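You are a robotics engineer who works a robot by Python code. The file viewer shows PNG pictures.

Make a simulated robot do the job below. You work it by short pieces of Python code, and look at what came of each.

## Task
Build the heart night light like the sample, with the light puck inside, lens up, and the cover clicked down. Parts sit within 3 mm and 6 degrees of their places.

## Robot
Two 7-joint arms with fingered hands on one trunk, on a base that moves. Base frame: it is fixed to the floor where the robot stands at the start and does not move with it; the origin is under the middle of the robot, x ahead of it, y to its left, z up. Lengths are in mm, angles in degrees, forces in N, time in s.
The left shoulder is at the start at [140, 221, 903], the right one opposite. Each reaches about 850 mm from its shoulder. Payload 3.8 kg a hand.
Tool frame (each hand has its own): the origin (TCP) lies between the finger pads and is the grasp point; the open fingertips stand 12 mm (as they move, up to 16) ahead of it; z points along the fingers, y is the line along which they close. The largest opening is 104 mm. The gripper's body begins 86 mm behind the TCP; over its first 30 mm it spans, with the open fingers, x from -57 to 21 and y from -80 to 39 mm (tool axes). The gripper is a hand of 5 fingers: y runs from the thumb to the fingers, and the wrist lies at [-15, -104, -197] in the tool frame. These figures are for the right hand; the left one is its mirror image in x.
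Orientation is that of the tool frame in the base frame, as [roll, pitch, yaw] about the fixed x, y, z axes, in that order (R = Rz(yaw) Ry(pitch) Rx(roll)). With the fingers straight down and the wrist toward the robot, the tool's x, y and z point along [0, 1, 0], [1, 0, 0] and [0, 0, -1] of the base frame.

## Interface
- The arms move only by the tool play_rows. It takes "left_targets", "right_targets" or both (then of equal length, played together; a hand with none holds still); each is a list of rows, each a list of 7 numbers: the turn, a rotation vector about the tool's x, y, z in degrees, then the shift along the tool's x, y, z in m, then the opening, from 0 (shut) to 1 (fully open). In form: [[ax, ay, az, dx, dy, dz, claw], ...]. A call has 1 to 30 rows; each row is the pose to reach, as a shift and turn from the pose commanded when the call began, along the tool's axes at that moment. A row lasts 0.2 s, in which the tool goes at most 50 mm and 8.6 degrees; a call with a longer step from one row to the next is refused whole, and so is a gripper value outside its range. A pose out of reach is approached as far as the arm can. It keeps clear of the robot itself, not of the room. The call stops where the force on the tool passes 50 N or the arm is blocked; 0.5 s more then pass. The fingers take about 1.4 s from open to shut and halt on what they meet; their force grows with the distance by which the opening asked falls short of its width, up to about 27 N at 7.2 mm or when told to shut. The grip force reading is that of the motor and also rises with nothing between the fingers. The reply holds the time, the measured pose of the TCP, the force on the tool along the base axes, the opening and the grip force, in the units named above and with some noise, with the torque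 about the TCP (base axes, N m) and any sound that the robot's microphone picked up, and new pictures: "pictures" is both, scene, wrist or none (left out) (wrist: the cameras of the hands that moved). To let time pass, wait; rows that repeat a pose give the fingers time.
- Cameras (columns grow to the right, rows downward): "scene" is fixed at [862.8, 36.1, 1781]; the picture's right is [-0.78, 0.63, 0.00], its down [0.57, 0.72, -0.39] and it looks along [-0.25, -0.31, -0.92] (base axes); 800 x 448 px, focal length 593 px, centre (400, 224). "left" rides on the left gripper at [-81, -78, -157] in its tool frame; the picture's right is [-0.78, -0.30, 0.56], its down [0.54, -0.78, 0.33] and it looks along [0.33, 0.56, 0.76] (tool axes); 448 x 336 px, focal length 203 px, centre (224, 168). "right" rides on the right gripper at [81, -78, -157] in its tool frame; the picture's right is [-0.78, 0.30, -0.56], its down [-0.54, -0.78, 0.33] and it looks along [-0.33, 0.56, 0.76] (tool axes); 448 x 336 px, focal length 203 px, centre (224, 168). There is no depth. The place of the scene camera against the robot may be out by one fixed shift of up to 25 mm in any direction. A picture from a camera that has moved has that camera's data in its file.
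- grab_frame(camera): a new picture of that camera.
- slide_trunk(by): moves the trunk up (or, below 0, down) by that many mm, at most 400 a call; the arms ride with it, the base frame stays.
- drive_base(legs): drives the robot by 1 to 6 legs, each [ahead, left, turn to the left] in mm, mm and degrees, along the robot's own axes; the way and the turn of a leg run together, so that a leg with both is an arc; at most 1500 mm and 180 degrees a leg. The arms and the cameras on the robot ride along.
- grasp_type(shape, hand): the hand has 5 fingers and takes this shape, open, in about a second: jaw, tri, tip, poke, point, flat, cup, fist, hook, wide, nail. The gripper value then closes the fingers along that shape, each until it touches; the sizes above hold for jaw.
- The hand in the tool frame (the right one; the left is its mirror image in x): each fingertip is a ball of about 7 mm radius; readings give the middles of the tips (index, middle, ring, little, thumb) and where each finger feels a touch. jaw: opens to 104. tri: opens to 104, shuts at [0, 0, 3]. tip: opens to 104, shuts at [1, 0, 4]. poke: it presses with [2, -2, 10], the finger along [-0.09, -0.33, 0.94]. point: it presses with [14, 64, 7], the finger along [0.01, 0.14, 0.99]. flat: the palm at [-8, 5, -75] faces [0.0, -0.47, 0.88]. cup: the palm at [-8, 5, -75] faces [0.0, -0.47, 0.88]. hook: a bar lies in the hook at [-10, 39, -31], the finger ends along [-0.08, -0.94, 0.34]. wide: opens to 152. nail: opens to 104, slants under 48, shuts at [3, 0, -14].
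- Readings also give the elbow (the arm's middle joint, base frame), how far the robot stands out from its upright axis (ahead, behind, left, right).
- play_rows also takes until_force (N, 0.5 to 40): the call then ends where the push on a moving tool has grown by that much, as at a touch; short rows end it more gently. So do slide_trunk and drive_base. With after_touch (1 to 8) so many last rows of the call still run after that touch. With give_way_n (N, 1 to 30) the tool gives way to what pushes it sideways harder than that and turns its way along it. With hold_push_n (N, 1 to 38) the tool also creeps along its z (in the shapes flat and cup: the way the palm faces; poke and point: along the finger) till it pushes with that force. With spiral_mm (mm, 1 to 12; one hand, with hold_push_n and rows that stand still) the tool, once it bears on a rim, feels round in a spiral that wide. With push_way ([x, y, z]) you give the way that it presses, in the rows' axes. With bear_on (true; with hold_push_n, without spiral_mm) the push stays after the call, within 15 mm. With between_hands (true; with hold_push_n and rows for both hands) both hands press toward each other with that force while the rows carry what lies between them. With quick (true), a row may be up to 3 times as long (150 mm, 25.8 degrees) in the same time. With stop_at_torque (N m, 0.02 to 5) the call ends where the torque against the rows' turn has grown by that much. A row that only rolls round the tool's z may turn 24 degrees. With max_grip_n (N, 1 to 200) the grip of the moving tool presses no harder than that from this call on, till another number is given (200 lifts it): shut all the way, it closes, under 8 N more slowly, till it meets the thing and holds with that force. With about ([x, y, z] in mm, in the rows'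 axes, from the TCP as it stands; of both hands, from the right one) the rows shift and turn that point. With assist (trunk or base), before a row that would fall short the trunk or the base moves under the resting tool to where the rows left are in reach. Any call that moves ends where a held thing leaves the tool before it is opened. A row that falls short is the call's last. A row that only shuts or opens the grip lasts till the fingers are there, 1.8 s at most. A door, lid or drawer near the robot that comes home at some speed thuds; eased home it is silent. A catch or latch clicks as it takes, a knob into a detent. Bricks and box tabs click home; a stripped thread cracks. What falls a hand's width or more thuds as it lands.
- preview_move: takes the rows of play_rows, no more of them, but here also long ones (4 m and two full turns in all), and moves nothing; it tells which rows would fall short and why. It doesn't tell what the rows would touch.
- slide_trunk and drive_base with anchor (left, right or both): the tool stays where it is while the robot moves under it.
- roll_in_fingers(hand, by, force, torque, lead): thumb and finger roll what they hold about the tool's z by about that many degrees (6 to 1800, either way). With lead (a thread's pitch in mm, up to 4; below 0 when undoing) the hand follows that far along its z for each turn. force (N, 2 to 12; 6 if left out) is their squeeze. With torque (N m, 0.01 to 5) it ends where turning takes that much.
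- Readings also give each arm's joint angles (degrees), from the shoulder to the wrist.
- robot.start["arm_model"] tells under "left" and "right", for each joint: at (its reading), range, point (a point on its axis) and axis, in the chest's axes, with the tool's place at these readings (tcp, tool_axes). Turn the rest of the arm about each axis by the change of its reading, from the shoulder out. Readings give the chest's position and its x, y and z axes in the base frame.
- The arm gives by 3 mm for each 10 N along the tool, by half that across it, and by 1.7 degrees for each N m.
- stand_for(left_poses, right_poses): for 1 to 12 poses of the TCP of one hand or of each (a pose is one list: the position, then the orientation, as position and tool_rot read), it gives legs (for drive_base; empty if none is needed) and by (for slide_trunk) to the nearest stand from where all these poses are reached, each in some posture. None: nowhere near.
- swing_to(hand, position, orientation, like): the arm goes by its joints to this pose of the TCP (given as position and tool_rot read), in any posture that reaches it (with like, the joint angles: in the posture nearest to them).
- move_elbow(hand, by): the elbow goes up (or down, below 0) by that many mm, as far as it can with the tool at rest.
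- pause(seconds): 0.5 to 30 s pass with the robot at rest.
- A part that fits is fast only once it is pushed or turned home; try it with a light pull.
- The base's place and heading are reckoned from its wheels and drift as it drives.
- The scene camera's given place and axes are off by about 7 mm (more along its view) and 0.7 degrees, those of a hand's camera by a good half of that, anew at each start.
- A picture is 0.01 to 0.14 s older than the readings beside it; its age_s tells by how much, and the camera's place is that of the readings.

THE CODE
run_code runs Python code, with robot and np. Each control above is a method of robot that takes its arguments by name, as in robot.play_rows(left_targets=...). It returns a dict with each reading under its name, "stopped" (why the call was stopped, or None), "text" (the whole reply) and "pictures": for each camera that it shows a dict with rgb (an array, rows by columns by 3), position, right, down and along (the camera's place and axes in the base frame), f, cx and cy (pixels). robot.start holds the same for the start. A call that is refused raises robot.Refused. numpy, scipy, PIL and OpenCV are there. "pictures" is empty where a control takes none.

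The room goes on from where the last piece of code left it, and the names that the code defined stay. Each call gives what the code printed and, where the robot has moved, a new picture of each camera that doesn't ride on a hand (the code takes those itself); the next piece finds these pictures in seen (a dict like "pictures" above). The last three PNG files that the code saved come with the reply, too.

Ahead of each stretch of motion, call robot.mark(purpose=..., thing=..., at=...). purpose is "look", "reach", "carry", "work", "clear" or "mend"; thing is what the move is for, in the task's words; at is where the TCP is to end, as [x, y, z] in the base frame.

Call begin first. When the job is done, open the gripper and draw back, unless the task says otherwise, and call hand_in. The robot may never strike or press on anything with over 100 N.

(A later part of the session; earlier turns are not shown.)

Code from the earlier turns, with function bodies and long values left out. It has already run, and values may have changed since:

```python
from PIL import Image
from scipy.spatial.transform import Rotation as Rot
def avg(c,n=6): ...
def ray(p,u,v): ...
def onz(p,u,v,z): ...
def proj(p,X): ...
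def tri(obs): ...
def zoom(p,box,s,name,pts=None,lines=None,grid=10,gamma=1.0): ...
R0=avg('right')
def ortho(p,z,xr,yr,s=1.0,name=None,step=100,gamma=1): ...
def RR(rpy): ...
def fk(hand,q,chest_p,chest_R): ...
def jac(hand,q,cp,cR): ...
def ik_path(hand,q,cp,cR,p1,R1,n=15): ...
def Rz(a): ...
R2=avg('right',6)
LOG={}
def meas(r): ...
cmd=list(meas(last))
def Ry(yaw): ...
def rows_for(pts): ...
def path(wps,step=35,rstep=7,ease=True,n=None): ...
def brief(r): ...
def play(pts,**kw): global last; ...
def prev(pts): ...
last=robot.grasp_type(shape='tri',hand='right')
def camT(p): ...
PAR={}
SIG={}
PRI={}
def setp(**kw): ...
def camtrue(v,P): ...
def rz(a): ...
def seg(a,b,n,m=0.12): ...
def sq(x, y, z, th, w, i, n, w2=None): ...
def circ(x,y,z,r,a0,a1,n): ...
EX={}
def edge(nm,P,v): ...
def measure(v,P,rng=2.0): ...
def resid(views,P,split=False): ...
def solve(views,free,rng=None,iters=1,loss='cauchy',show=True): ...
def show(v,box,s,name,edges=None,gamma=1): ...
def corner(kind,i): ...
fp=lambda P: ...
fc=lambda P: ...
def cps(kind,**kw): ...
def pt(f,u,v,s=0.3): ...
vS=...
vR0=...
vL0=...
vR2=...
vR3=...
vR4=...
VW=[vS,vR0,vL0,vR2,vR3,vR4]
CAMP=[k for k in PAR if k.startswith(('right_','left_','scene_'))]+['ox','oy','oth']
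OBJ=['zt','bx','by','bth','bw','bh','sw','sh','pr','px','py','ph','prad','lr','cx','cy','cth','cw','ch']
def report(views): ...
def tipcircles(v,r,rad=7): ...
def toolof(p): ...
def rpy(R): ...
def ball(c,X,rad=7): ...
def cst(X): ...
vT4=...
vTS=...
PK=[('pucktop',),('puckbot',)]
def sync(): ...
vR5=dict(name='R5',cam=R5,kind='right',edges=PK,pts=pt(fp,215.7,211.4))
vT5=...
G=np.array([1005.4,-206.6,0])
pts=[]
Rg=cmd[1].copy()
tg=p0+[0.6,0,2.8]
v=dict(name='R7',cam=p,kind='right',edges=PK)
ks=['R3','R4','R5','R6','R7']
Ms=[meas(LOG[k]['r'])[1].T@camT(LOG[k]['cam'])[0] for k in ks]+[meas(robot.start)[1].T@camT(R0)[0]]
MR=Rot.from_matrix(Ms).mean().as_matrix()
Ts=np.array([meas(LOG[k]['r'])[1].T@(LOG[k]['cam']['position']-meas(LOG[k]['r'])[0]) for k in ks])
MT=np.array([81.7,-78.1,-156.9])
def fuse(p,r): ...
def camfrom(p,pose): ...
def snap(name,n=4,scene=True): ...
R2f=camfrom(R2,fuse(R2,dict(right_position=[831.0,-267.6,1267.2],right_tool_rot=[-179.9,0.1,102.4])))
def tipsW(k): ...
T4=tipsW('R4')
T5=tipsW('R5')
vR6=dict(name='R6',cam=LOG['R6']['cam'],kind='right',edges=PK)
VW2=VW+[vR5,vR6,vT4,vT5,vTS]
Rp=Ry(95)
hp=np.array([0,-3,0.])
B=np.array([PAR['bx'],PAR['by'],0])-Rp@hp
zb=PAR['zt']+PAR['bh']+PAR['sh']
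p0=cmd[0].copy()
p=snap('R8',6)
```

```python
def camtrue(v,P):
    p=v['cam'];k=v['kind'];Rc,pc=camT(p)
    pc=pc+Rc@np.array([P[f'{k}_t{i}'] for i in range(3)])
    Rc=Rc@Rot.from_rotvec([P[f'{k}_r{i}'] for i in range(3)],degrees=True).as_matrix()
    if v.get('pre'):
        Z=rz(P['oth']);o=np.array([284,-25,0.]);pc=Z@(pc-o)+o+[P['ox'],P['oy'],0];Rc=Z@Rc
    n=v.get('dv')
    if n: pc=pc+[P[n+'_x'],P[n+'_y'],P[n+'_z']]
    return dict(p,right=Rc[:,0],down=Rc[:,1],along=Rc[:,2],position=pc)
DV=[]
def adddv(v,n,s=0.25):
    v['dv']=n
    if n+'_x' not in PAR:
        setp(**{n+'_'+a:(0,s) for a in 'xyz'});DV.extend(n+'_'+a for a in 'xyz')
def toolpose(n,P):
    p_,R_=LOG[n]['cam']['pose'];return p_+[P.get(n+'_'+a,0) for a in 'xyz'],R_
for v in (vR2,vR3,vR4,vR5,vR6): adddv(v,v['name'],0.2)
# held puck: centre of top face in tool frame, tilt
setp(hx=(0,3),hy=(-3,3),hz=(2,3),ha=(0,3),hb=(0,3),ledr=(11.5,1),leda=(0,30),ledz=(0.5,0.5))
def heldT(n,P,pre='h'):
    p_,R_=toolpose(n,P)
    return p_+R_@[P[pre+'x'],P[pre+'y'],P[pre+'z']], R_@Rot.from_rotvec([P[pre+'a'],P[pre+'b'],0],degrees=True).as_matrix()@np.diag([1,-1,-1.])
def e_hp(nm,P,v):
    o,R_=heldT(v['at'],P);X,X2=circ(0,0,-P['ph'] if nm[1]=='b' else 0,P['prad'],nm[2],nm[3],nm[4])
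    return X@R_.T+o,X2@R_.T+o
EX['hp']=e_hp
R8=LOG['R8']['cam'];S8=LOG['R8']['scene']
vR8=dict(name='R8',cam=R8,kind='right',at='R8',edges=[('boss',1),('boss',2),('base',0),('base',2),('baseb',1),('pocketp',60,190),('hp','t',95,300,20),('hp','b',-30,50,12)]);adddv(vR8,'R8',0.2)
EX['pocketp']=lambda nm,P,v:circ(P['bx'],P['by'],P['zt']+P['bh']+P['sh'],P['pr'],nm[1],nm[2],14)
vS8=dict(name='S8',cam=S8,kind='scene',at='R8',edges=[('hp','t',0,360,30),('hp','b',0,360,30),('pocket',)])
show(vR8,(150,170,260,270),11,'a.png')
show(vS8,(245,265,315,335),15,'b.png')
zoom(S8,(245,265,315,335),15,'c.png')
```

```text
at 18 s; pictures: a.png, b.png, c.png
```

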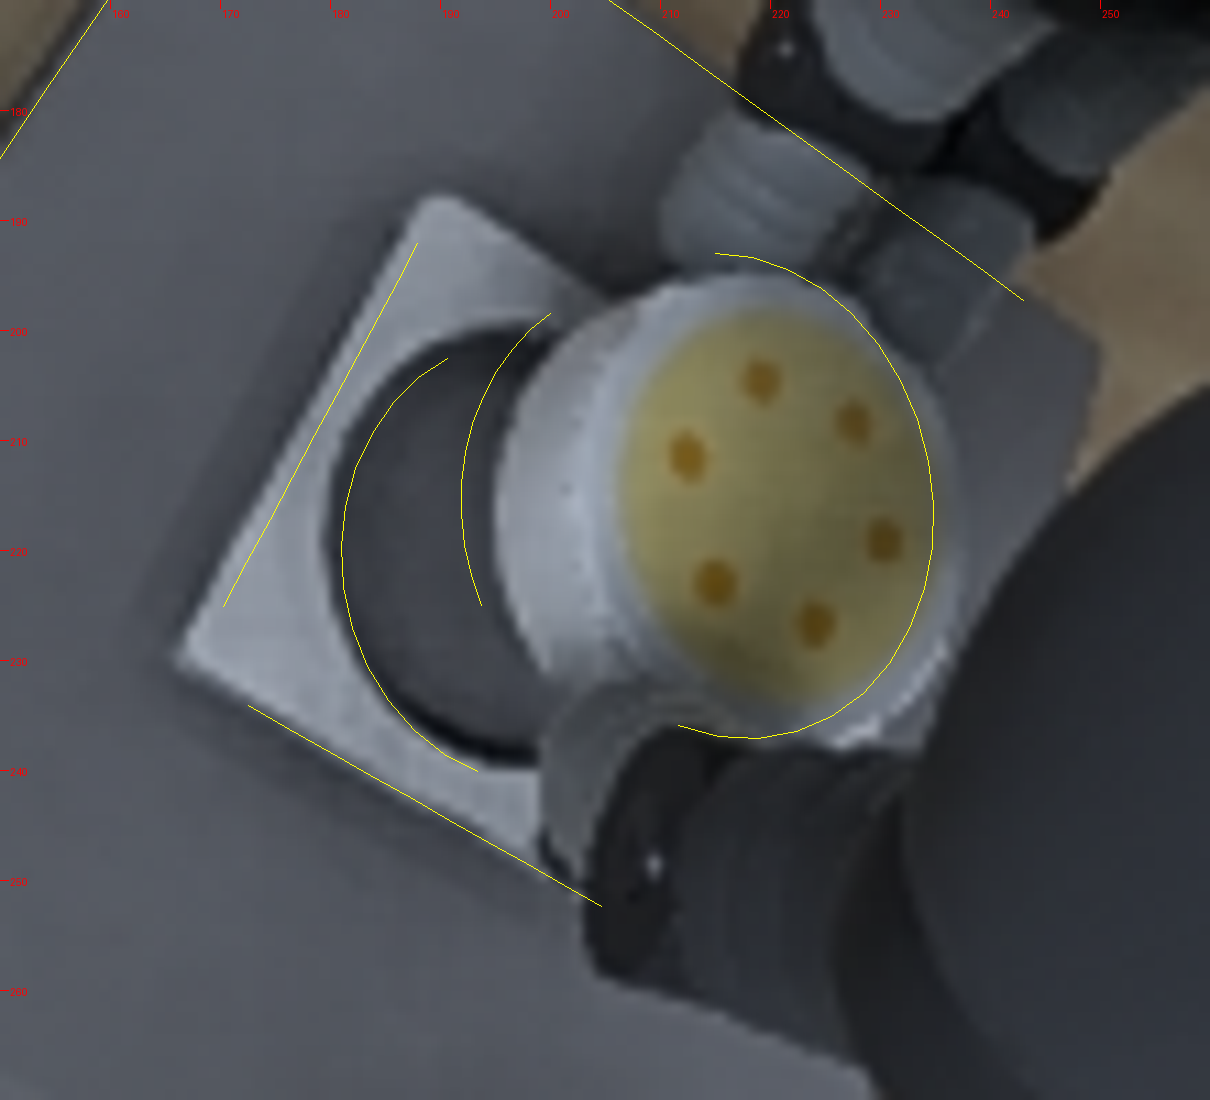

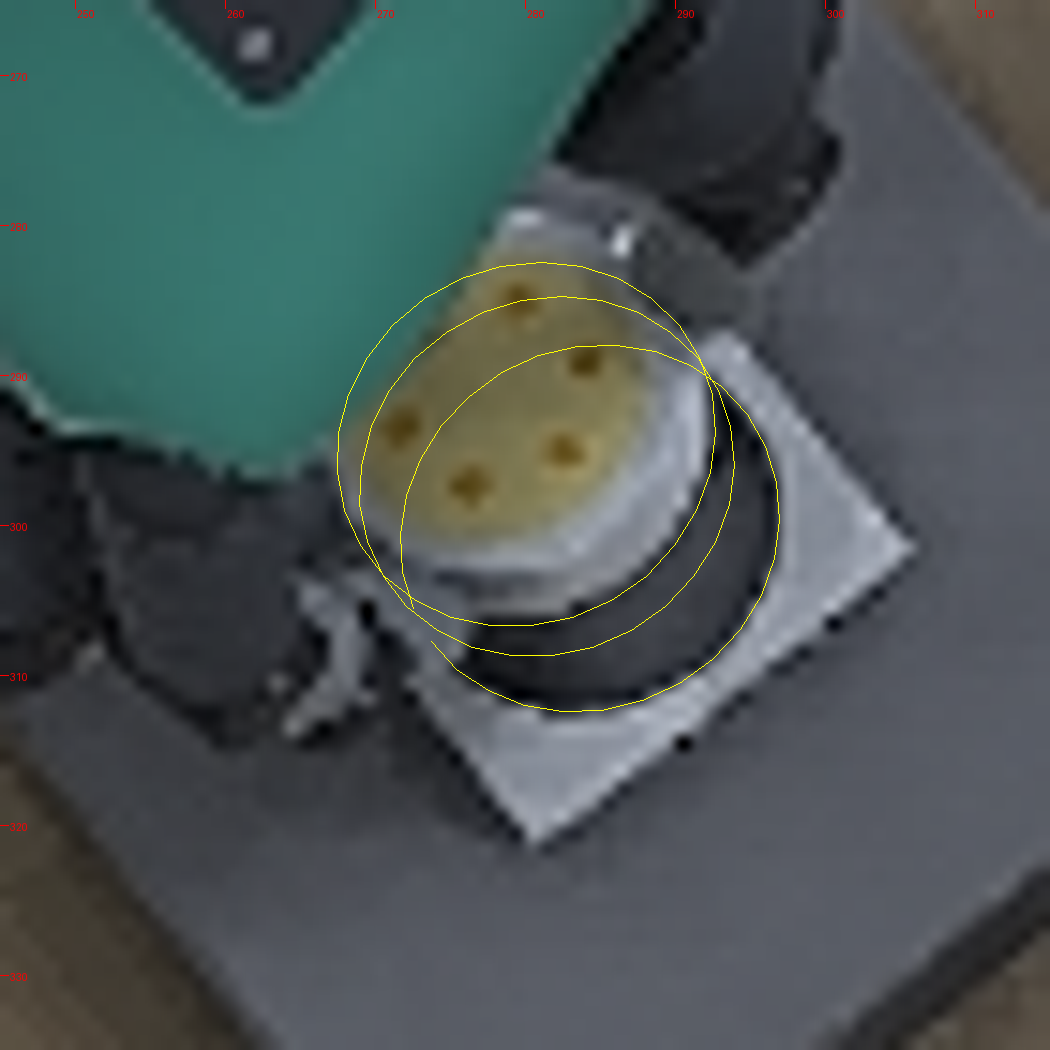

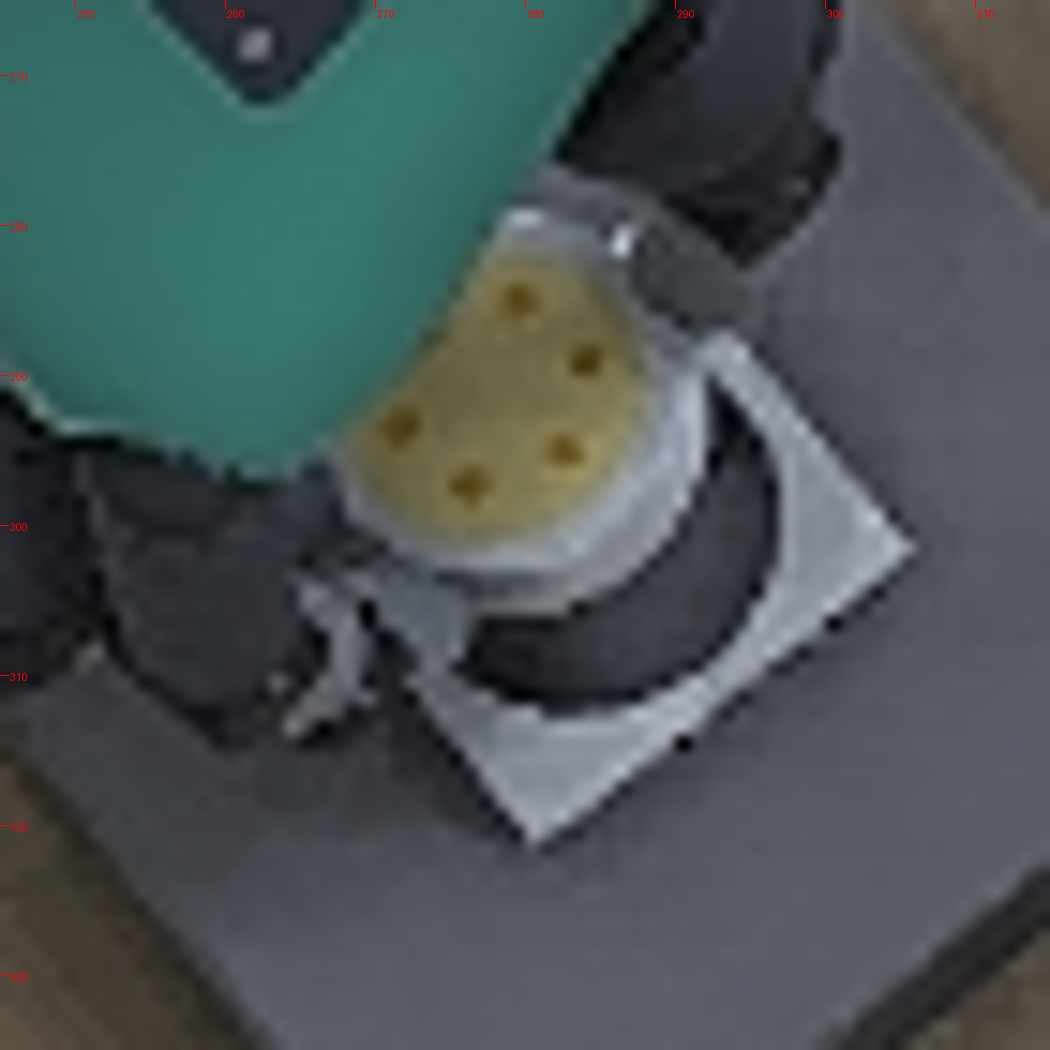

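```python
def fh(n):
    def f(P):
        o,R_=heldT(n,P);return o+R_@[0,0,P['ledz']]
    return f
fp=lambda P:np.array([P['px'],P['py'],P['zt']+P['ph']+P['ledz']])
for v in (vS,vR0,vL0,vR2,vR3,vR4,vR5):
    v['pts']=[((fp if f.__code__.co_consts[-1]==0.3 and 'ph' in f.__code__.co_consts else f),uv,sg) for f,uv,sg in v['pts']]
vR4['pts'][0]=(fp,vR4['pts'][0][1],0.15);vR5['pts'][0]=(fp,vR5['pts'][0][1],0.15);vS['pts'][-1]=(fp,np.array([220.85,410.95]),0.15)
vR8['pts']=pt(fh('R8'),221.5,215.6,0.15)+cps('boss',B=(165.7,229.7),C=(189.6,186.8))+cps('base',A=(220,303.3),C=(175.8,147.8),D=(250,201.5))
vS8['pts']=pt(fh('R8'),277.9,291.2,0.12)
vR8['edges']=[('boss',1),('boss',2),('base',2),('base',0),('pocketp',50,180),('hp','b',-35,40,12)]
vR8['mask']=lambda uv:~((uv[:,0]>198)&(uv[:,1]>232)&(uv[:,1]<275))&~((uv[:,0]>208)&(uv[:,1]<200))
vS8['edges']=[('hp','b',-60,30,12)]
VW2=VW+[vR5,vR6,vT4,vT5,vTS,vR8,vS8]
HP=['hx','hy','hz','ha','hb','ledz']
for v in (vR8,vS8): v['m']=[]
for k in DV: SIG[k]=0.3
solve(VW2,CAMP+OBJ+HP+DV,loss=None,show=False)
solve(VW2,CAMP+OBJ+HP+DV,rng=1.5,iters=2)
report(VW2)
for k,e in resid([vR8,vS8,vR4,vR5],PAR,True).items():
    if not isinstance(k[1][0],str): print(k[0],e)
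o,R_=heldT('R8',PAR);print('puck top',o,'bottom',o-R_[:,2]*PAR['ph'],'pocket',PAR['bx'],PAR['by'],PAR['zt']+PAR['bh']+PAR['sh'])
show(vR8,(150,170,260,270),11,'a.png')
show(vS8,(245,265,315,335),15,'b.png',edges=[('hp','t',0,360,30),('hp','b',-60,30,12),('pocket',)])
```

```text
right_t0=3.07±0.38  right_r0=-0.35±0.07  right_t1=-4.90±0.44  right_r1=-0.02±0.05  right_t2=6.58±0.88  right_r2=0.04±0.10  left_t0=2.74±2.13  left_r0=0.05±0.17  left_t1=0.40±2.16  left_r1=0.52±0.22  left_t2=-1.87±2.20  left_r2=0.24±0.24  scene_t0=5.47±3.47  scene_r0=0.32±0.24  scene_t1=7.85±4.03  scene_r1=0.02±0.22  scene_t2=23.49±2.13  scene_r2=0.02±0.11  ox=3.03±0.96  oy=-1.35±1.59  oth=0.33±0.15  zt=801.46±0.66  bx=835.36±0.59  by=-287.19±0.54  bth=2.00±0.15  bw=59.30±0.11  bh=21.68±0.56  sw=24.99±0.06  sh=7.78±0.35  pr=20.41±0.07  px=1008.68±0.53  py=-208.85±0.44  ph=12.05±0.40  prad=19.67±0.12  cx=1002.07±0.70  cy=-390.17±0.60  cth=24.49±0.31  cw=29.06±0.11  ch=29.79±0.32  hx=-2.61±0.63  hy=-3.25±0.56  hz=0.05±1.12  ha=-0.35±2.32  hb=1.85±1.96  ledz=0.78±0.26  R2_x=-0.35±0.26  R2_y=0.16±0.26  R2_z=-0.07±0.29  R3_x=0.44±0.18  R3_y=0.20±0.18  R3_z=-0.06±0.26  R4_x=-0.19±0.20  R4_y=-0.51±0.20  R4_z=0.26±0.26  R5_x=-0.10±0.20  R5_y=0.80±0.20  R5_z=-0.37±0.26  R6_x=0.31±0.21  R6_y=-0.14±0.20  R6_z=0.20±0.26  R8_x=-0.09±0.23  R8_y=-0.48±0.25  R8_z=-0.13±0.27
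S base0:+0.05/0.25(14); base2:-0.22/0.10(14); base3:+0.22/0.05(14); baseb1:+0.20/0.03(10); boss0:-0.11/0.06(10); boss1:+0.02/0.06(10); boss2:+0.15/0.04(10); boss3:+0.02/0.02(10); pocket:-0.05/0.13(30); pucktop:+0.09/0.11(14); puckbot:+0.18/0.47(10); cov2:-0.04/0.07(10); cov3:-0.04/0.04(10); covb1:+0.05/0.03(10); cov0:-0.04/0.49(10)
R0 base0:-0.54/0.10(14); base1:+0.04/0.38(13); base3:+0.23/0.27(14); baseb2:-0.61/0.00(1); boss0:-0.09/0.03(8); boss1:+0.14/0.02(10); boss2:-0.23/0.10(7); boss3:-0.06/0.05(10); pocket:+0.12/0.36(28); pucktop:+0.15/0.08(14); puckbot:+0.18/0.16(10)
L0 pucktop:+0.13/0.11(12); puckbot:+0.27/0.21(12)
R2 base0:-0.04/0.05(14); base1:+0.36/0.09(14); base2:-0.14/0.19(14); base3:+0.18/0.33(14); boss0:-0.18/0.05(10); boss1:-0.04/0.08(10); boss2:+0.01/0.05(10); boss3:-0.04/0.02(10); pocket:+0.09/0.11(30); pucktop:-0.05/0.07(14); puckbot:+0.57/0.25(12); cov0:+0.15/0.11(10); cov3:+0.08/0.13(10); covb1:+0.08/0.06(10)
R3 base0:-0.03/0.07(14); base2:-0.65/0.10(4); base3:+0.11/0.32(10); boss0:-0.10/0.05(10); boss1:+0.10/0.06(10); boss2:+0.00/0.03(10); boss3:-0.08/0.03(10); pocket:-0.02/0.11(30); pucktop:+0.06/0.11(14); puckbot:+0.13/0.50(12)
R4 pucktop:-0.09/0.07(14); puckbot:+0.01/0.28(11); cov0:-0.07/0.13(10); cov3:+0.05/0.13(8); covb1:-0.20/0.14(10); cov1:+0.08/0.11(8)
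R5 pucktop:-0.13/0.15(14); puckbot:+0.13/0.26(12)
R6 pucktop:+0.01/0.15(14); puckbot:+0.04/0.32(12)
T4 
T5 
TS 
R8 boss1:+0.05/0.05(10); boss2:+0.07/0.31(8); base2:-0.14/0.15(13); base0:-0.15/0.06(5); pocketp50180:-0.06/0.18(14); hpb-354012:-0.08/0.09(12)
S8 hpb-603012:+0.11/0.29(12)
R8 [-0.05  0.  ]
R8 [-0.05  0.15]
R8 [-0.41 -0.24]
R8 [-1.81  0.93]
R8 [-0.88 -0.05]
R8 [0.07 0.77]
S8 [0.42 0.15]
R4 [0.01 0.17]
R4 [0.21 0.72]
R4 [ 0.27 -0.67]
R4 [0.68 0.11]
R4 [ 0.   -0.48]
R5 [0.08 0.01]
puck top [ 835.57 -291.43  867.83] bottom [ 835.65 -290.99  855.79] pocket 835.3584946290994 -287.19195462649355 830.9132623317096
at 18 s; pictures: a.png, b.png
```

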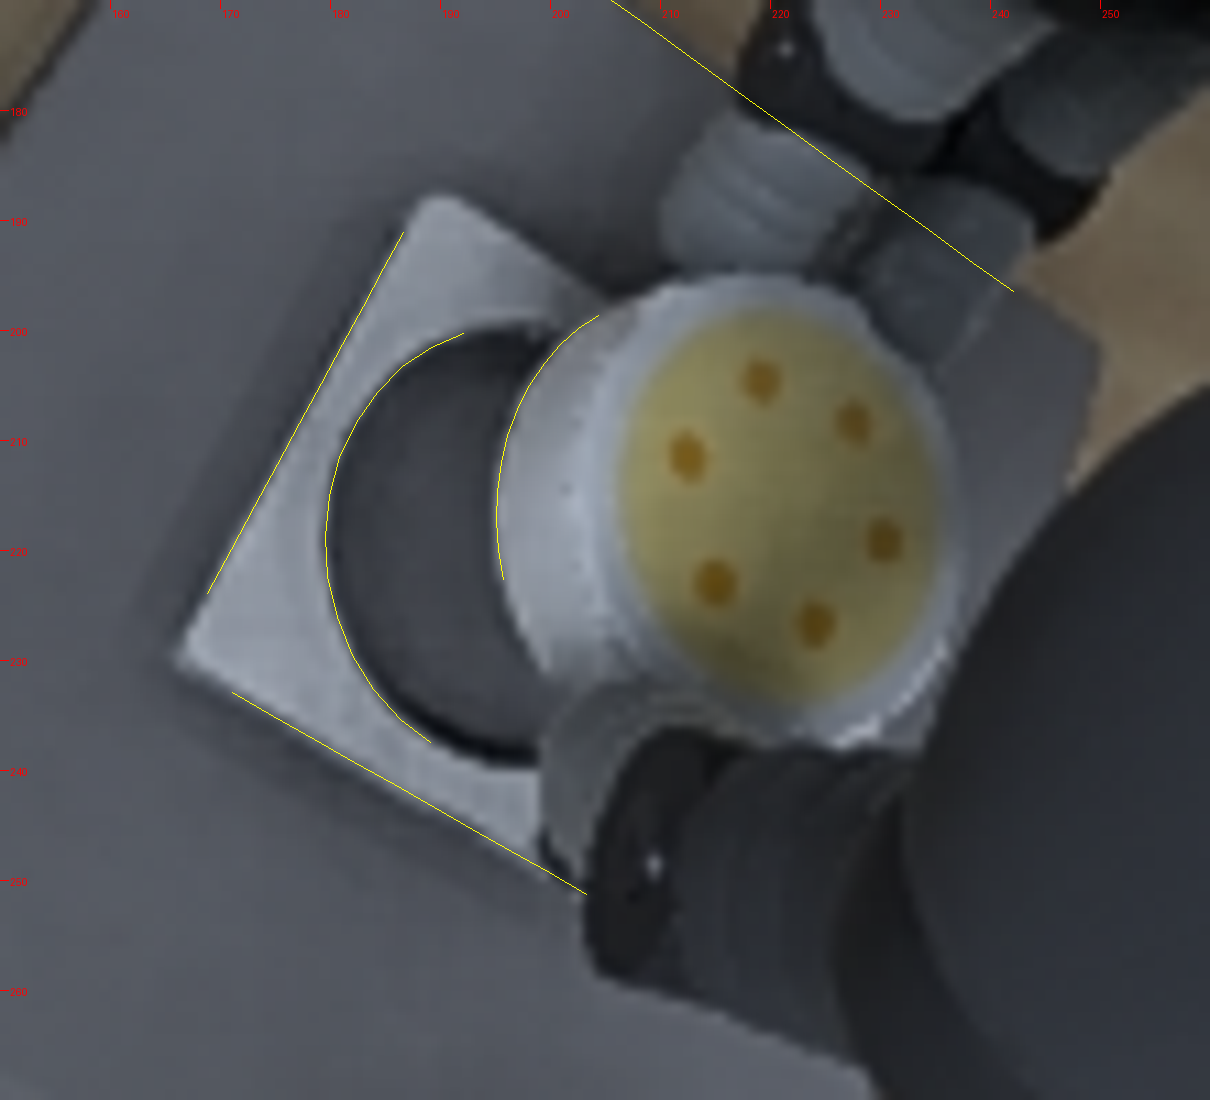

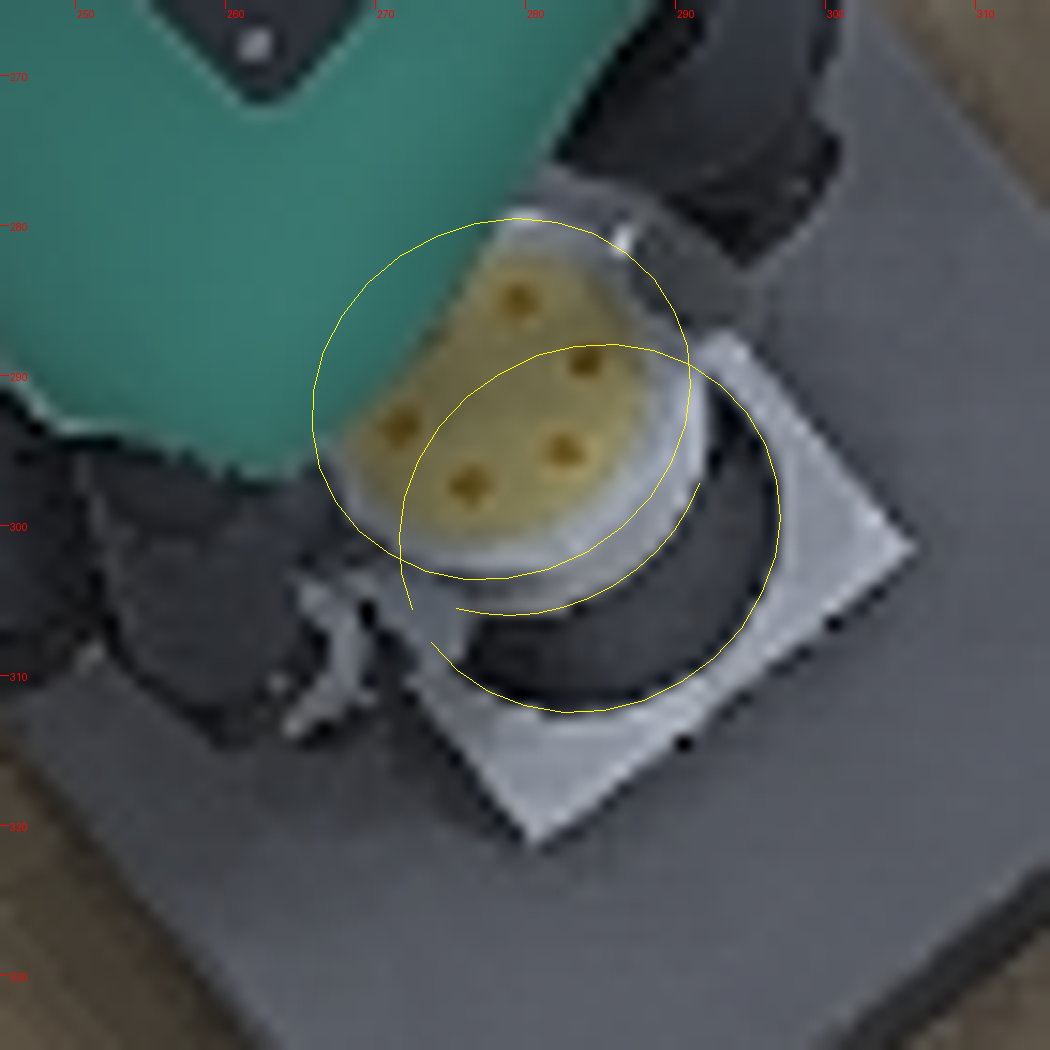

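```python
def rel(d,dR=None):
    # target = commanded pose moved by d (base axes)
    return cmd[0]+np.array(d,float),(cmd[1] if dR is None else dR@cmd[1])
tg,Rg=rel([-0.3,3.8,-21.5])
r=play(path([(cmd[0]+[-0.3,3.0,-10],Rg,0),(tg,Rg,0)],n=5))
p=snap('R9',6)
vR9=dict(name='R9',cam=p,kind='right',at='R9',edges=[('boss',1),('boss',2),('base',2),('base',0),('hp','b',-35,40,12)]);adddv(vR9,'R9',0.3)
vS9=dict(name='S9',cam=LOG['R9']['scene'],kind='scene',at='R9',edges=[('hp','b',-60,30,12)])
show(vR9,(160,165,270,265),11,'a.png',edges=vR9['edges']+[('pocketp',30,200),('hp','t',0,360,30)])
show(vS9,(245,265,315,335),15,'b.png',edges=[('hp','t',0,360,30),('hp','b',-60,30,12),('pocket',)])
zoom(LOG['R9']['scene'],(245,265,315,335),15,'c.png')
```

```text
t 19.8 stopped None
 pos [838.2, -285.5, 845.3] rot [-180.0, -0.2, 95.2] F [0.2, -0.2, 0.2] T [0.02, -0.02, 0.01] w 31.0 g 9.3
 q [14.9, 109.6, -17.1, 124.5, 65.4, -40.7, 57.2] elbow uvz [ 343. -605. 1168.] chest [318.6, -19.1, 1086.7]
  right_fingertips: [[8.6, 20.3, 3.9], [-8.5, 22.8, 3.5], [-25.2, -4.7, -64.7], [-37.3, -6.2, -69.4], [0.5, -27.2, 2.3]]
  right_touch: [[5.7, 15.9, 4.5], [-8.1, 17.4, 4.5], -, -, [-0.8, -21.7, 2.6]]
  right joints allow a turn about the tool's z of: [140.0, -10.0]
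 pose R9 [ 838.28 -285.55  845.57] [179.99  -0.18  95.23]
at 20 s; pictures: scene, a.png, b.png, c.png
```

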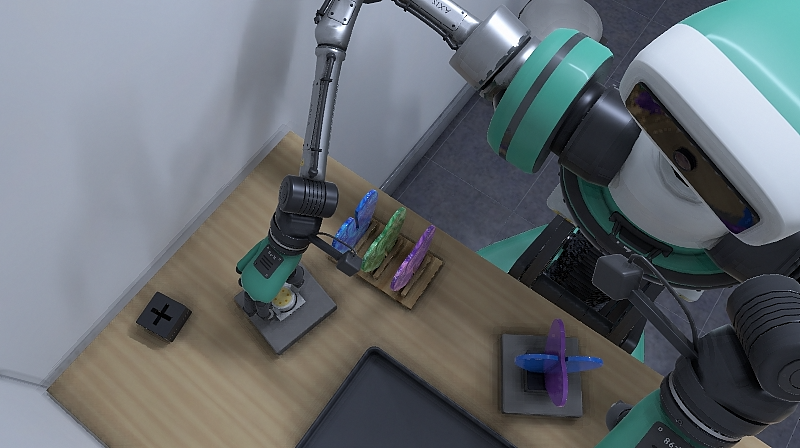

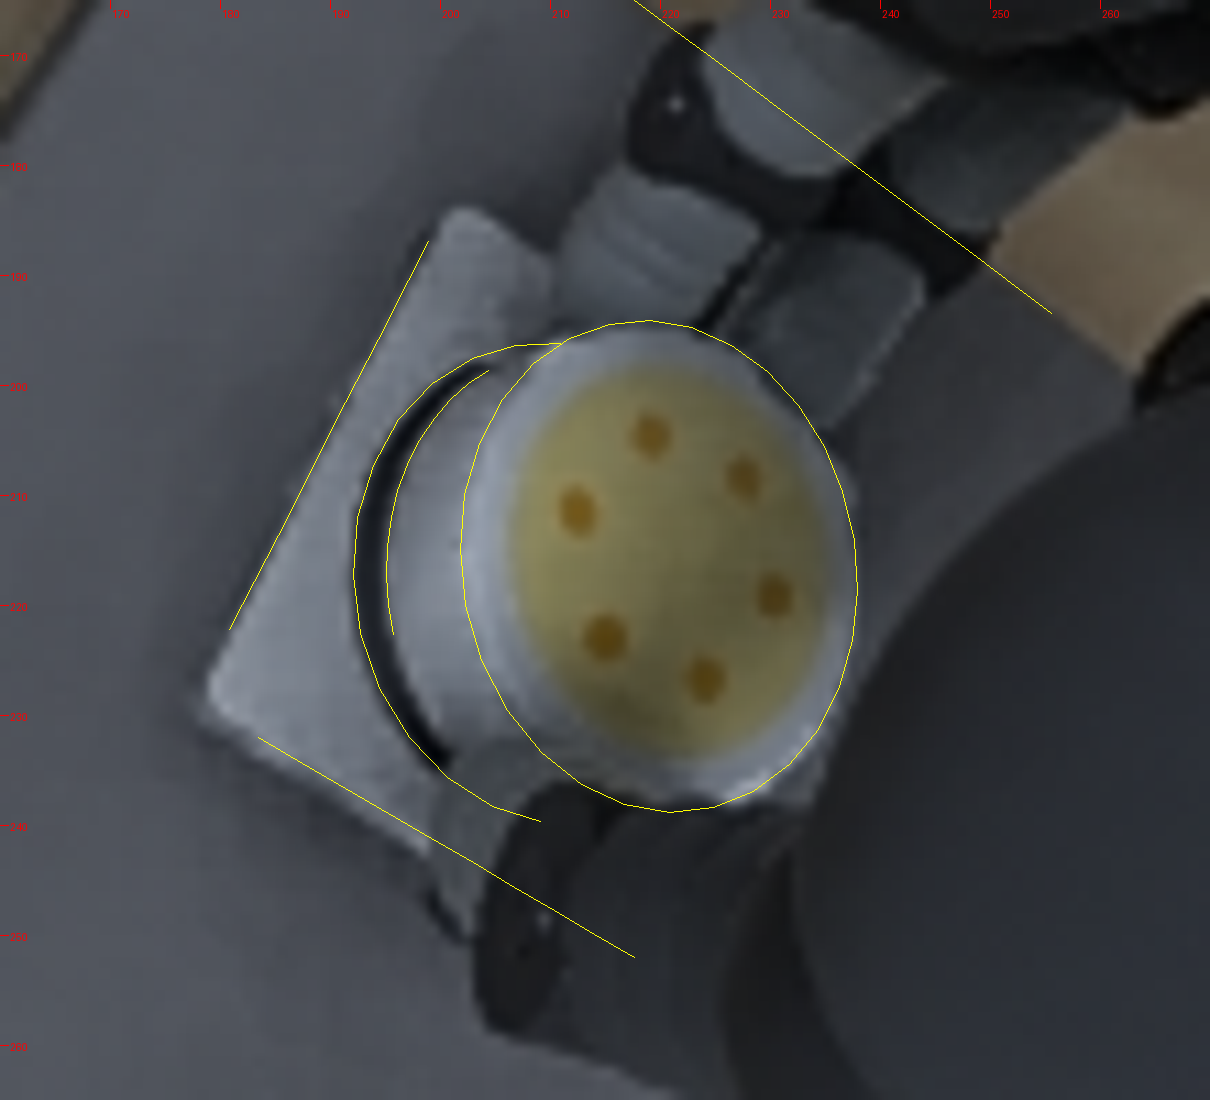

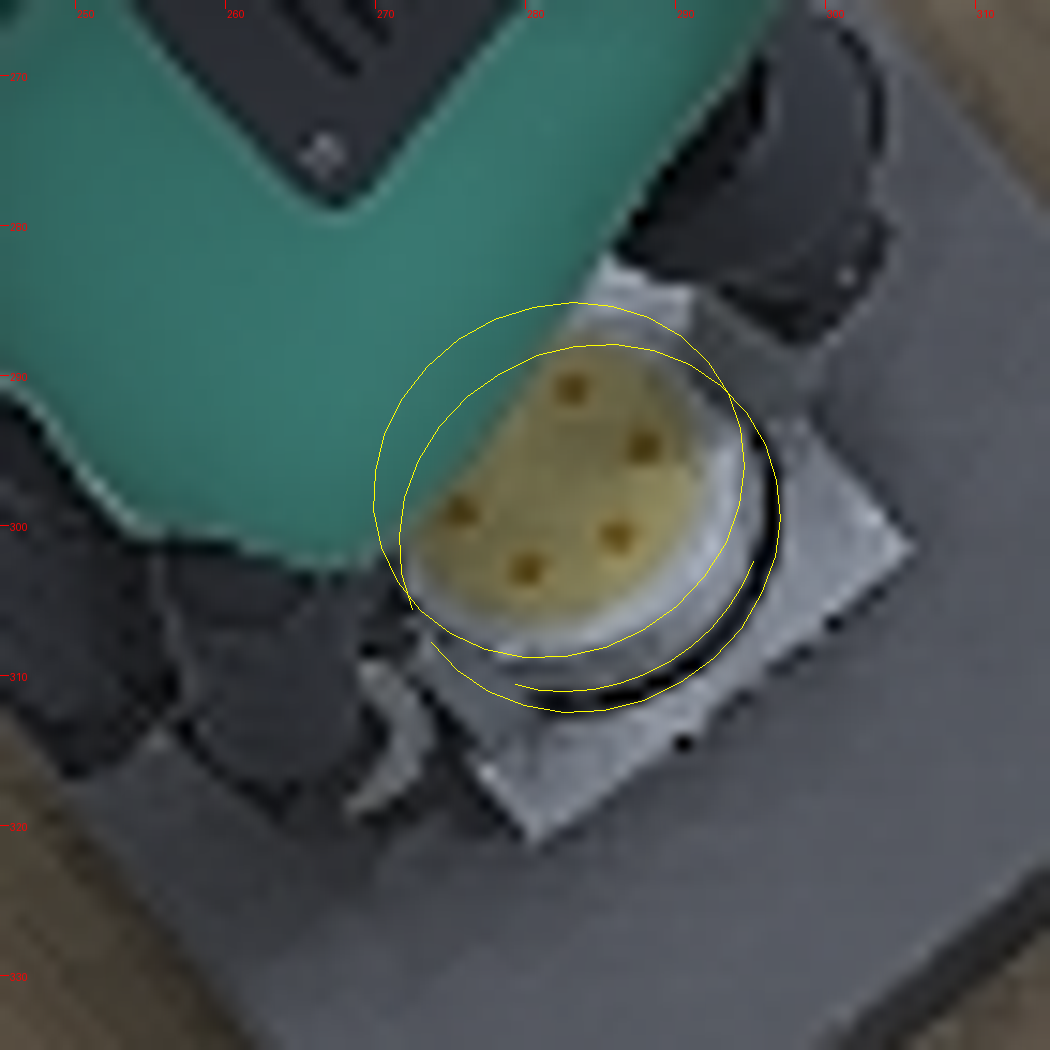

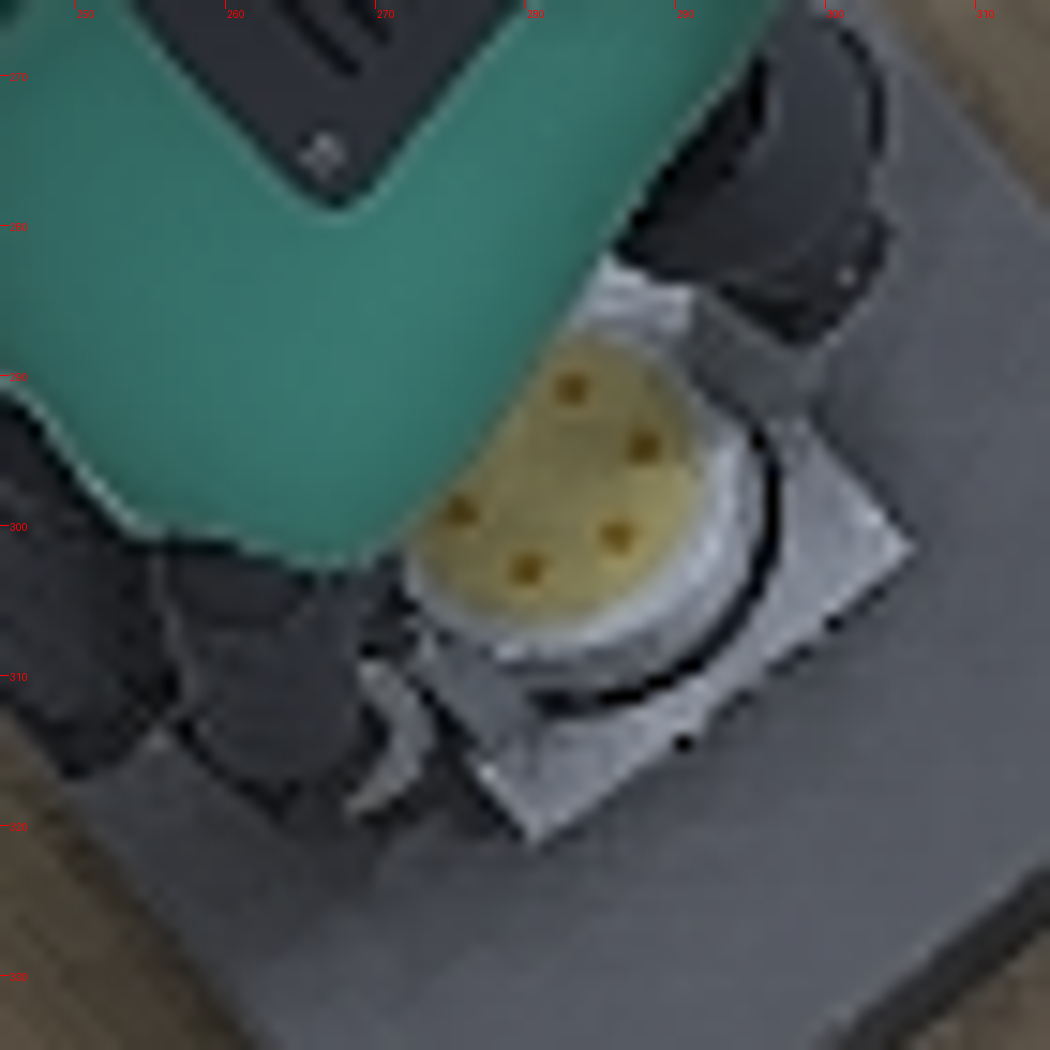

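```python
vR9['pts']=pt(fh('R9'),221.5,215.6,0.15);vS9['pts']=pt(fh('R9'),281.67,296.9,0.12)
vR9['edges']+=[('pocketp',50,170)]
vR9['mask']=lambda uv:~((uv[:,0]>197)&(uv[:,1]>230)&(uv[:,1]<285))&~((uv[:,0]>208)&(uv[:,1]<200)&(uv[:,1]>150)&(uv[:,0]<252))
VW2+=[vR9,vS9]
PRI['hz']=1.8;SIG['hz']=0.8
solve(VW2,CAMP+OBJ+HP+DV,rng=1.5,iters=2)
report([vR8,vS8,vR9,vS9])
for k,e in resid([vR8,vS8,vR9,vS9],PAR,True).items():
    if not isinstance(k[1][0],str): print(k[0],e)
o,R_=heldT('R9',PAR);print('puck top',o,'bottom',o-R_[:,2]*PAR['ph'],'pocket',PAR['bx'],PAR['by'],PAR['zt']+PAR['bh']+PAR['sh'])
```

```text
right_t0=3.00±0.38  right_r0=-0.37±0.06  right_t1=-4.98±0.40  right_r1=-0.01±0.05  right_t2=6.48±0.74  right_r2=0.05±0.09  left_t0=2.74±2.13  left_r0=0.04±0.17  left_t1=0.46±2.16  left_r1=0.51±0.22  left_t2=-1.91±2.20  left_r2=0.24±0.24  scene_t0=6.64±3.24  scene_r0=0.43±0.23  scene_t1=9.75±3.92  scene_r1=-0.04±0.21  scene_t2=23.15±2.00  scene_r2=0.08±0.10  ox=2.68±0.93  oy=-1.35±1.56  oth=0.32±0.15  zt=801.18±0.60  bx=835.24±0.53  by=-287.35±0.48  bth=1.94±0.13  bw=59.35±0.11  bh=21.62±0.51  sw=25.01±0.06  sh=7.69±0.31  pr=20.44±0.07  px=1008.69±0.51  py=-208.91±0.43  ph=12.11±0.38  prad=19.69±0.12  cx=1002.04±0.64  cy=-390.47±0.59  cth=24.48±0.31  cw=29.08±0.11  ch=29.87±0.32  hx=-3.11±0.46  hy=-2.88±0.45  hz=1.27±0.60  ha=0.87±2.03  hb=3.38±1.50  ledz=0.98±0.26  R2_x=-0.39±0.26  R2_y=0.13±0.26  R2_z=-0.04±0.29  R3_x=0.44±0.17  R3_y=0.16±0.18  R3_z=-0.06±0.26  R4_x=-0.19±0.20  R4_y=-0.54±0.20  R4_z=0.24±0.26  R5_x=-0.13±0.20  R5_y=0.79±0.20  R5_z=-0.38±0.26  R6_x=0.25±0.21  R6_y=-0.14±0.20  R6_z=0.17±0.26  R8_x=-0.22±0.18  R8_y=-0.56±0.20  R8_z=-0.20±0.26  R9_x=0.26±0.19  R9_y=0.16±0.21  R9_z=0.13±0.26
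R8 boss1:+0.03/0.05(10); boss2:+0.11/0.31(8); base2:-0.16/0.14(13); base0:-0.17/0.06(5); pocketp50180:-0.04/0.21(14); hpb-354012:-0.05/0.07(12)
S8 hpb-603012:+0.12/0.32(12)
R9 boss1:+0.15/0.11(10); boss2:-0.74/0.20(4); base2:+0.01/0.14(13); base0:-0.11/0.33(4); hpb-354012:-0.20/0.33(11); pocketp50170:-0.04/0.14(12)
S9 hpb-603012:-0.23/0.82(6)
R8 [-0.03  0.02]
R8 [-0.06  0.17]
R8 [-0.42 -0.17]
R8 [-1.87  0.92]
R8 [-0.82  0.02]
R8 [0.05 0.84]
S8 [0.09 0.19]
R9 [-0.03  0.02]
S9 [0.04 0.14]
puck top [ 835.96 -288.75  844.42] bottom [ 835.71 -288.02  832.33] pocket 835.2369135327768 -287.34532426449493 830.4897365623693
at 20 s; pictures: none, as the robot has not moved
```

```python
p0=cmd[0].copy();Rg=cmd[1].copy()
pts=[(p0+[-0.5,0.8,-0.5],Rg,0)]+[(p0+[-0.5,0.8,-0.5-1.0*i],Rg,0) for i in range(1,10)]
r=play(pts,until_force=2.5)
p=snap('R10',6)
v=dict(name='R10',cam=p,kind='right',at='R10',edges=[('boss',1),('boss',2),('pocketp',30,200),('hp','t',0,360,30)])
show(v,(160,165,270,265),11,'a.png')
zoom(LOG['R10']['scene'],(245,265,315,335),15,'c.png')
```

```text
t 21.8 stopped stopped in row 7 (right hand): the force on the tool changed by as much as was asked; the commanded pose now lies on the row's line, as far along as the tool got
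 pos [838.2, -284.3, 842.5] rot [179.9, -0.2, 95.3] F [-1.2, -0.2, 1.1] T [0.04, -0.08, -0.02] w 31.0 g 8.5
 q [14.2, 108.8, -16.7, 124.6, 64.1, -41.1, 57.8] elbow uvz [ 343. -604. 1164.] chest [318.4, -19.0, 1086.7]
  right_fingertips: [[8.6, 20.3, 3.9], [-8.7, 21.2, 4.5], [-25.2, -4.7, -64.7], [-37.3, -6.2, -69.4], [0.5, -27.2, 2.3]]
  right_touch: [[7.1, 16.4, 5.5], [-8.0, 17.4, 4.1], -, -, [-0.8, -21.6, 3.5]]
  right joints allow a turn about the tool's z of: [140.0, -20.0]
  stopped in row 7 (right hand): the force on the tool changed by as much as was asked; the commanded pose now lies on the row's line, as far along as the tool got
 pose R10 [ 838.16 -284.34  842.66] [179.87  -0.15  95.26]
at 22 s; pictures: scene, a.png, c.png
```

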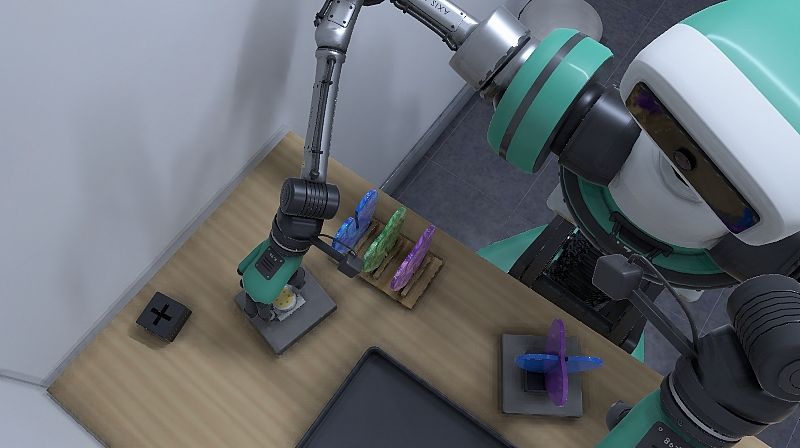

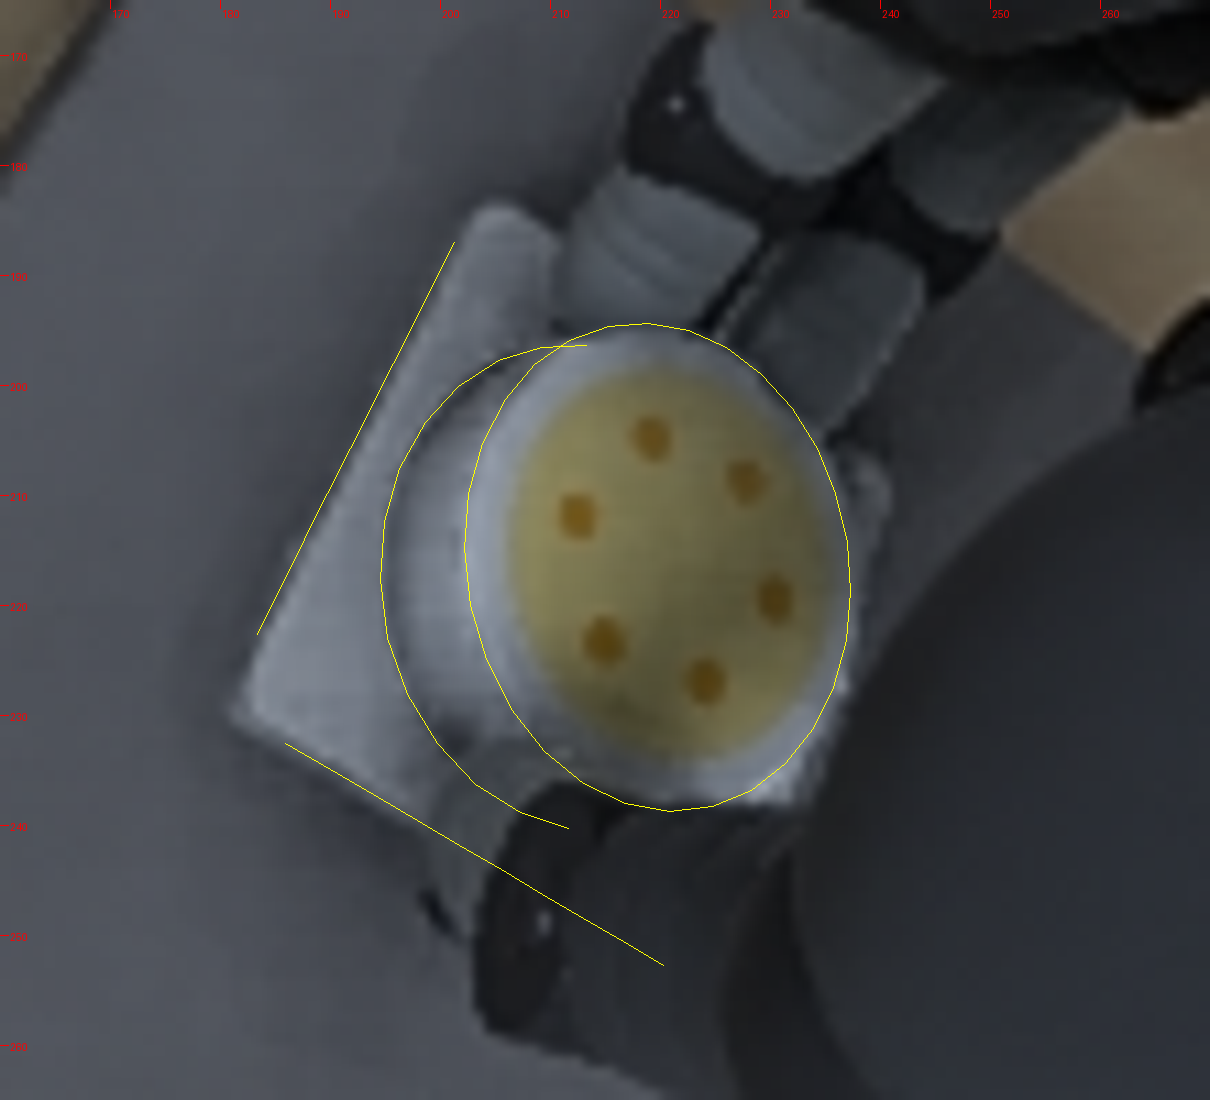

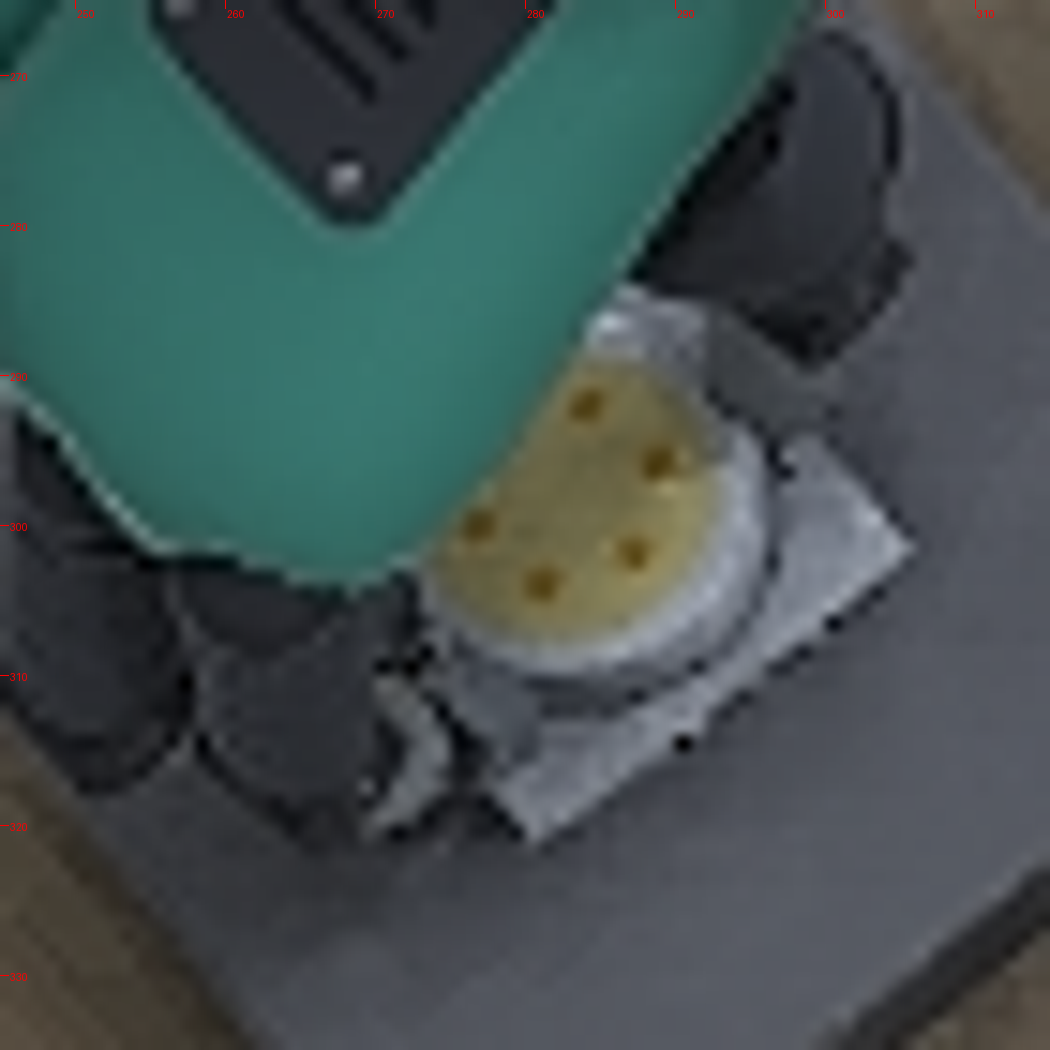

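```python
vR10=dict(name='R10',cam=LOG['R10']['cam'],kind='right',at='R10',edges=[('boss',1),('base',2),('base',0),('baseb',1)],pts=pt(fh('R10'),221.53,215.9,0.3));adddv(vR10,'R10',0.4)
vR10['mask']=vR9['mask']
vS10=dict(name='S10',cam=LOG['R10']['scene'],kind='scene',at='R10',edges=[],pts=pt(fh('R10'),282.77,297.93,0.15))
solve([vR10,vS10],['R10_x','R10_y','R10_z'],rng=1.5,iters=2)
report([vR10])
o,R_=heldT('R10',PAR);print('puck top',o,'bottom',o-R_[:,2]*PAR['ph'],'pocket',PAR['bx'],PAR['by'],PAR['zt']+PAR['bh']+PAR['sh'])
print(tri([(camtrue(vR10,PAR),221.53,215.9),(camtrue(vS10,PAR),282.77,297.93)]))
```

```text
R10_x=0.09±0.08  R10_y=0.29±0.10  R10_z=-0.49±0.30
R10 boss1:+0.17/0.06(10); base2:-0.04/0.08(13); base0:-0.47/0.40(4); baseb1:-0.11/0.05(10)
puck top [ 835.68 -287.4   840.89] bottom [ 835.45 -286.67  828.8 ] pocket 835.2369135327768 -287.34532426449493 830.4897365623693
(array([ 835.44, -287.66,  841.98]), [array([0.1, 0.1]), array([0. , 0.1])])
at 22 s; pictures: none, as the robot has not moved
```

```python
cmd[:]=LOG['R10']['cam']['pose']
p0=cmd[0].copy();Rg=cmd[1].copy()
robot.mark(purpose='clear',thing='light puck',at=list(p0+[8,-3,35]))
r=play([(p0,Rg,0.47),(p0+[0,0,4],Rg,0.5),(p0+[0,0,14],Rg,0.55),(p0+[3,-1,27],Rg,0.6),(p0+[8,-3,35],Rg,0.65)])
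p=snap('R11',6)
v=dict(name='R11',cam=p,kind='right',at='R11',edges=[('boss',1),('boss',2),('pocketp',30,200)])
show(v,(140,165,250,275),10,'a.png')
zoom(LOG['R11']['scene'],(245,265,315,335),15,'c.png')
```

```text
t 24.0 stopped None
 pos [845.0, -287.7, 876.6] rot [-180.0, -0.2, 95.3] F [0.3, -0.1, -0.4] T [-0.04, 0.03, 0.01] w 65.7 g 0.0
 q [16.9, 111.7, -14.7, 123.1, 73.1, -42.2, 52.1] elbow uvz [ 338. -598. 1178.] chest [318.6, -19.1, 1086.7]
  right_fingertips: [[9.0, 41.3, 5.3], [-8.5, 40.0, 3.4], [-25.1, -7.0, -55.6], [-36.1, -8.4, -62.2], [-0.4, -41.0, 2.7]]
  right joints allow a turn about the tool's z of: [150.0, -200.0]
 pose R11 [ 845.05 -287.58  876.61] [179.99  -0.18  95.26]
at 24 s; pictures: scene, a.png, c.png
```

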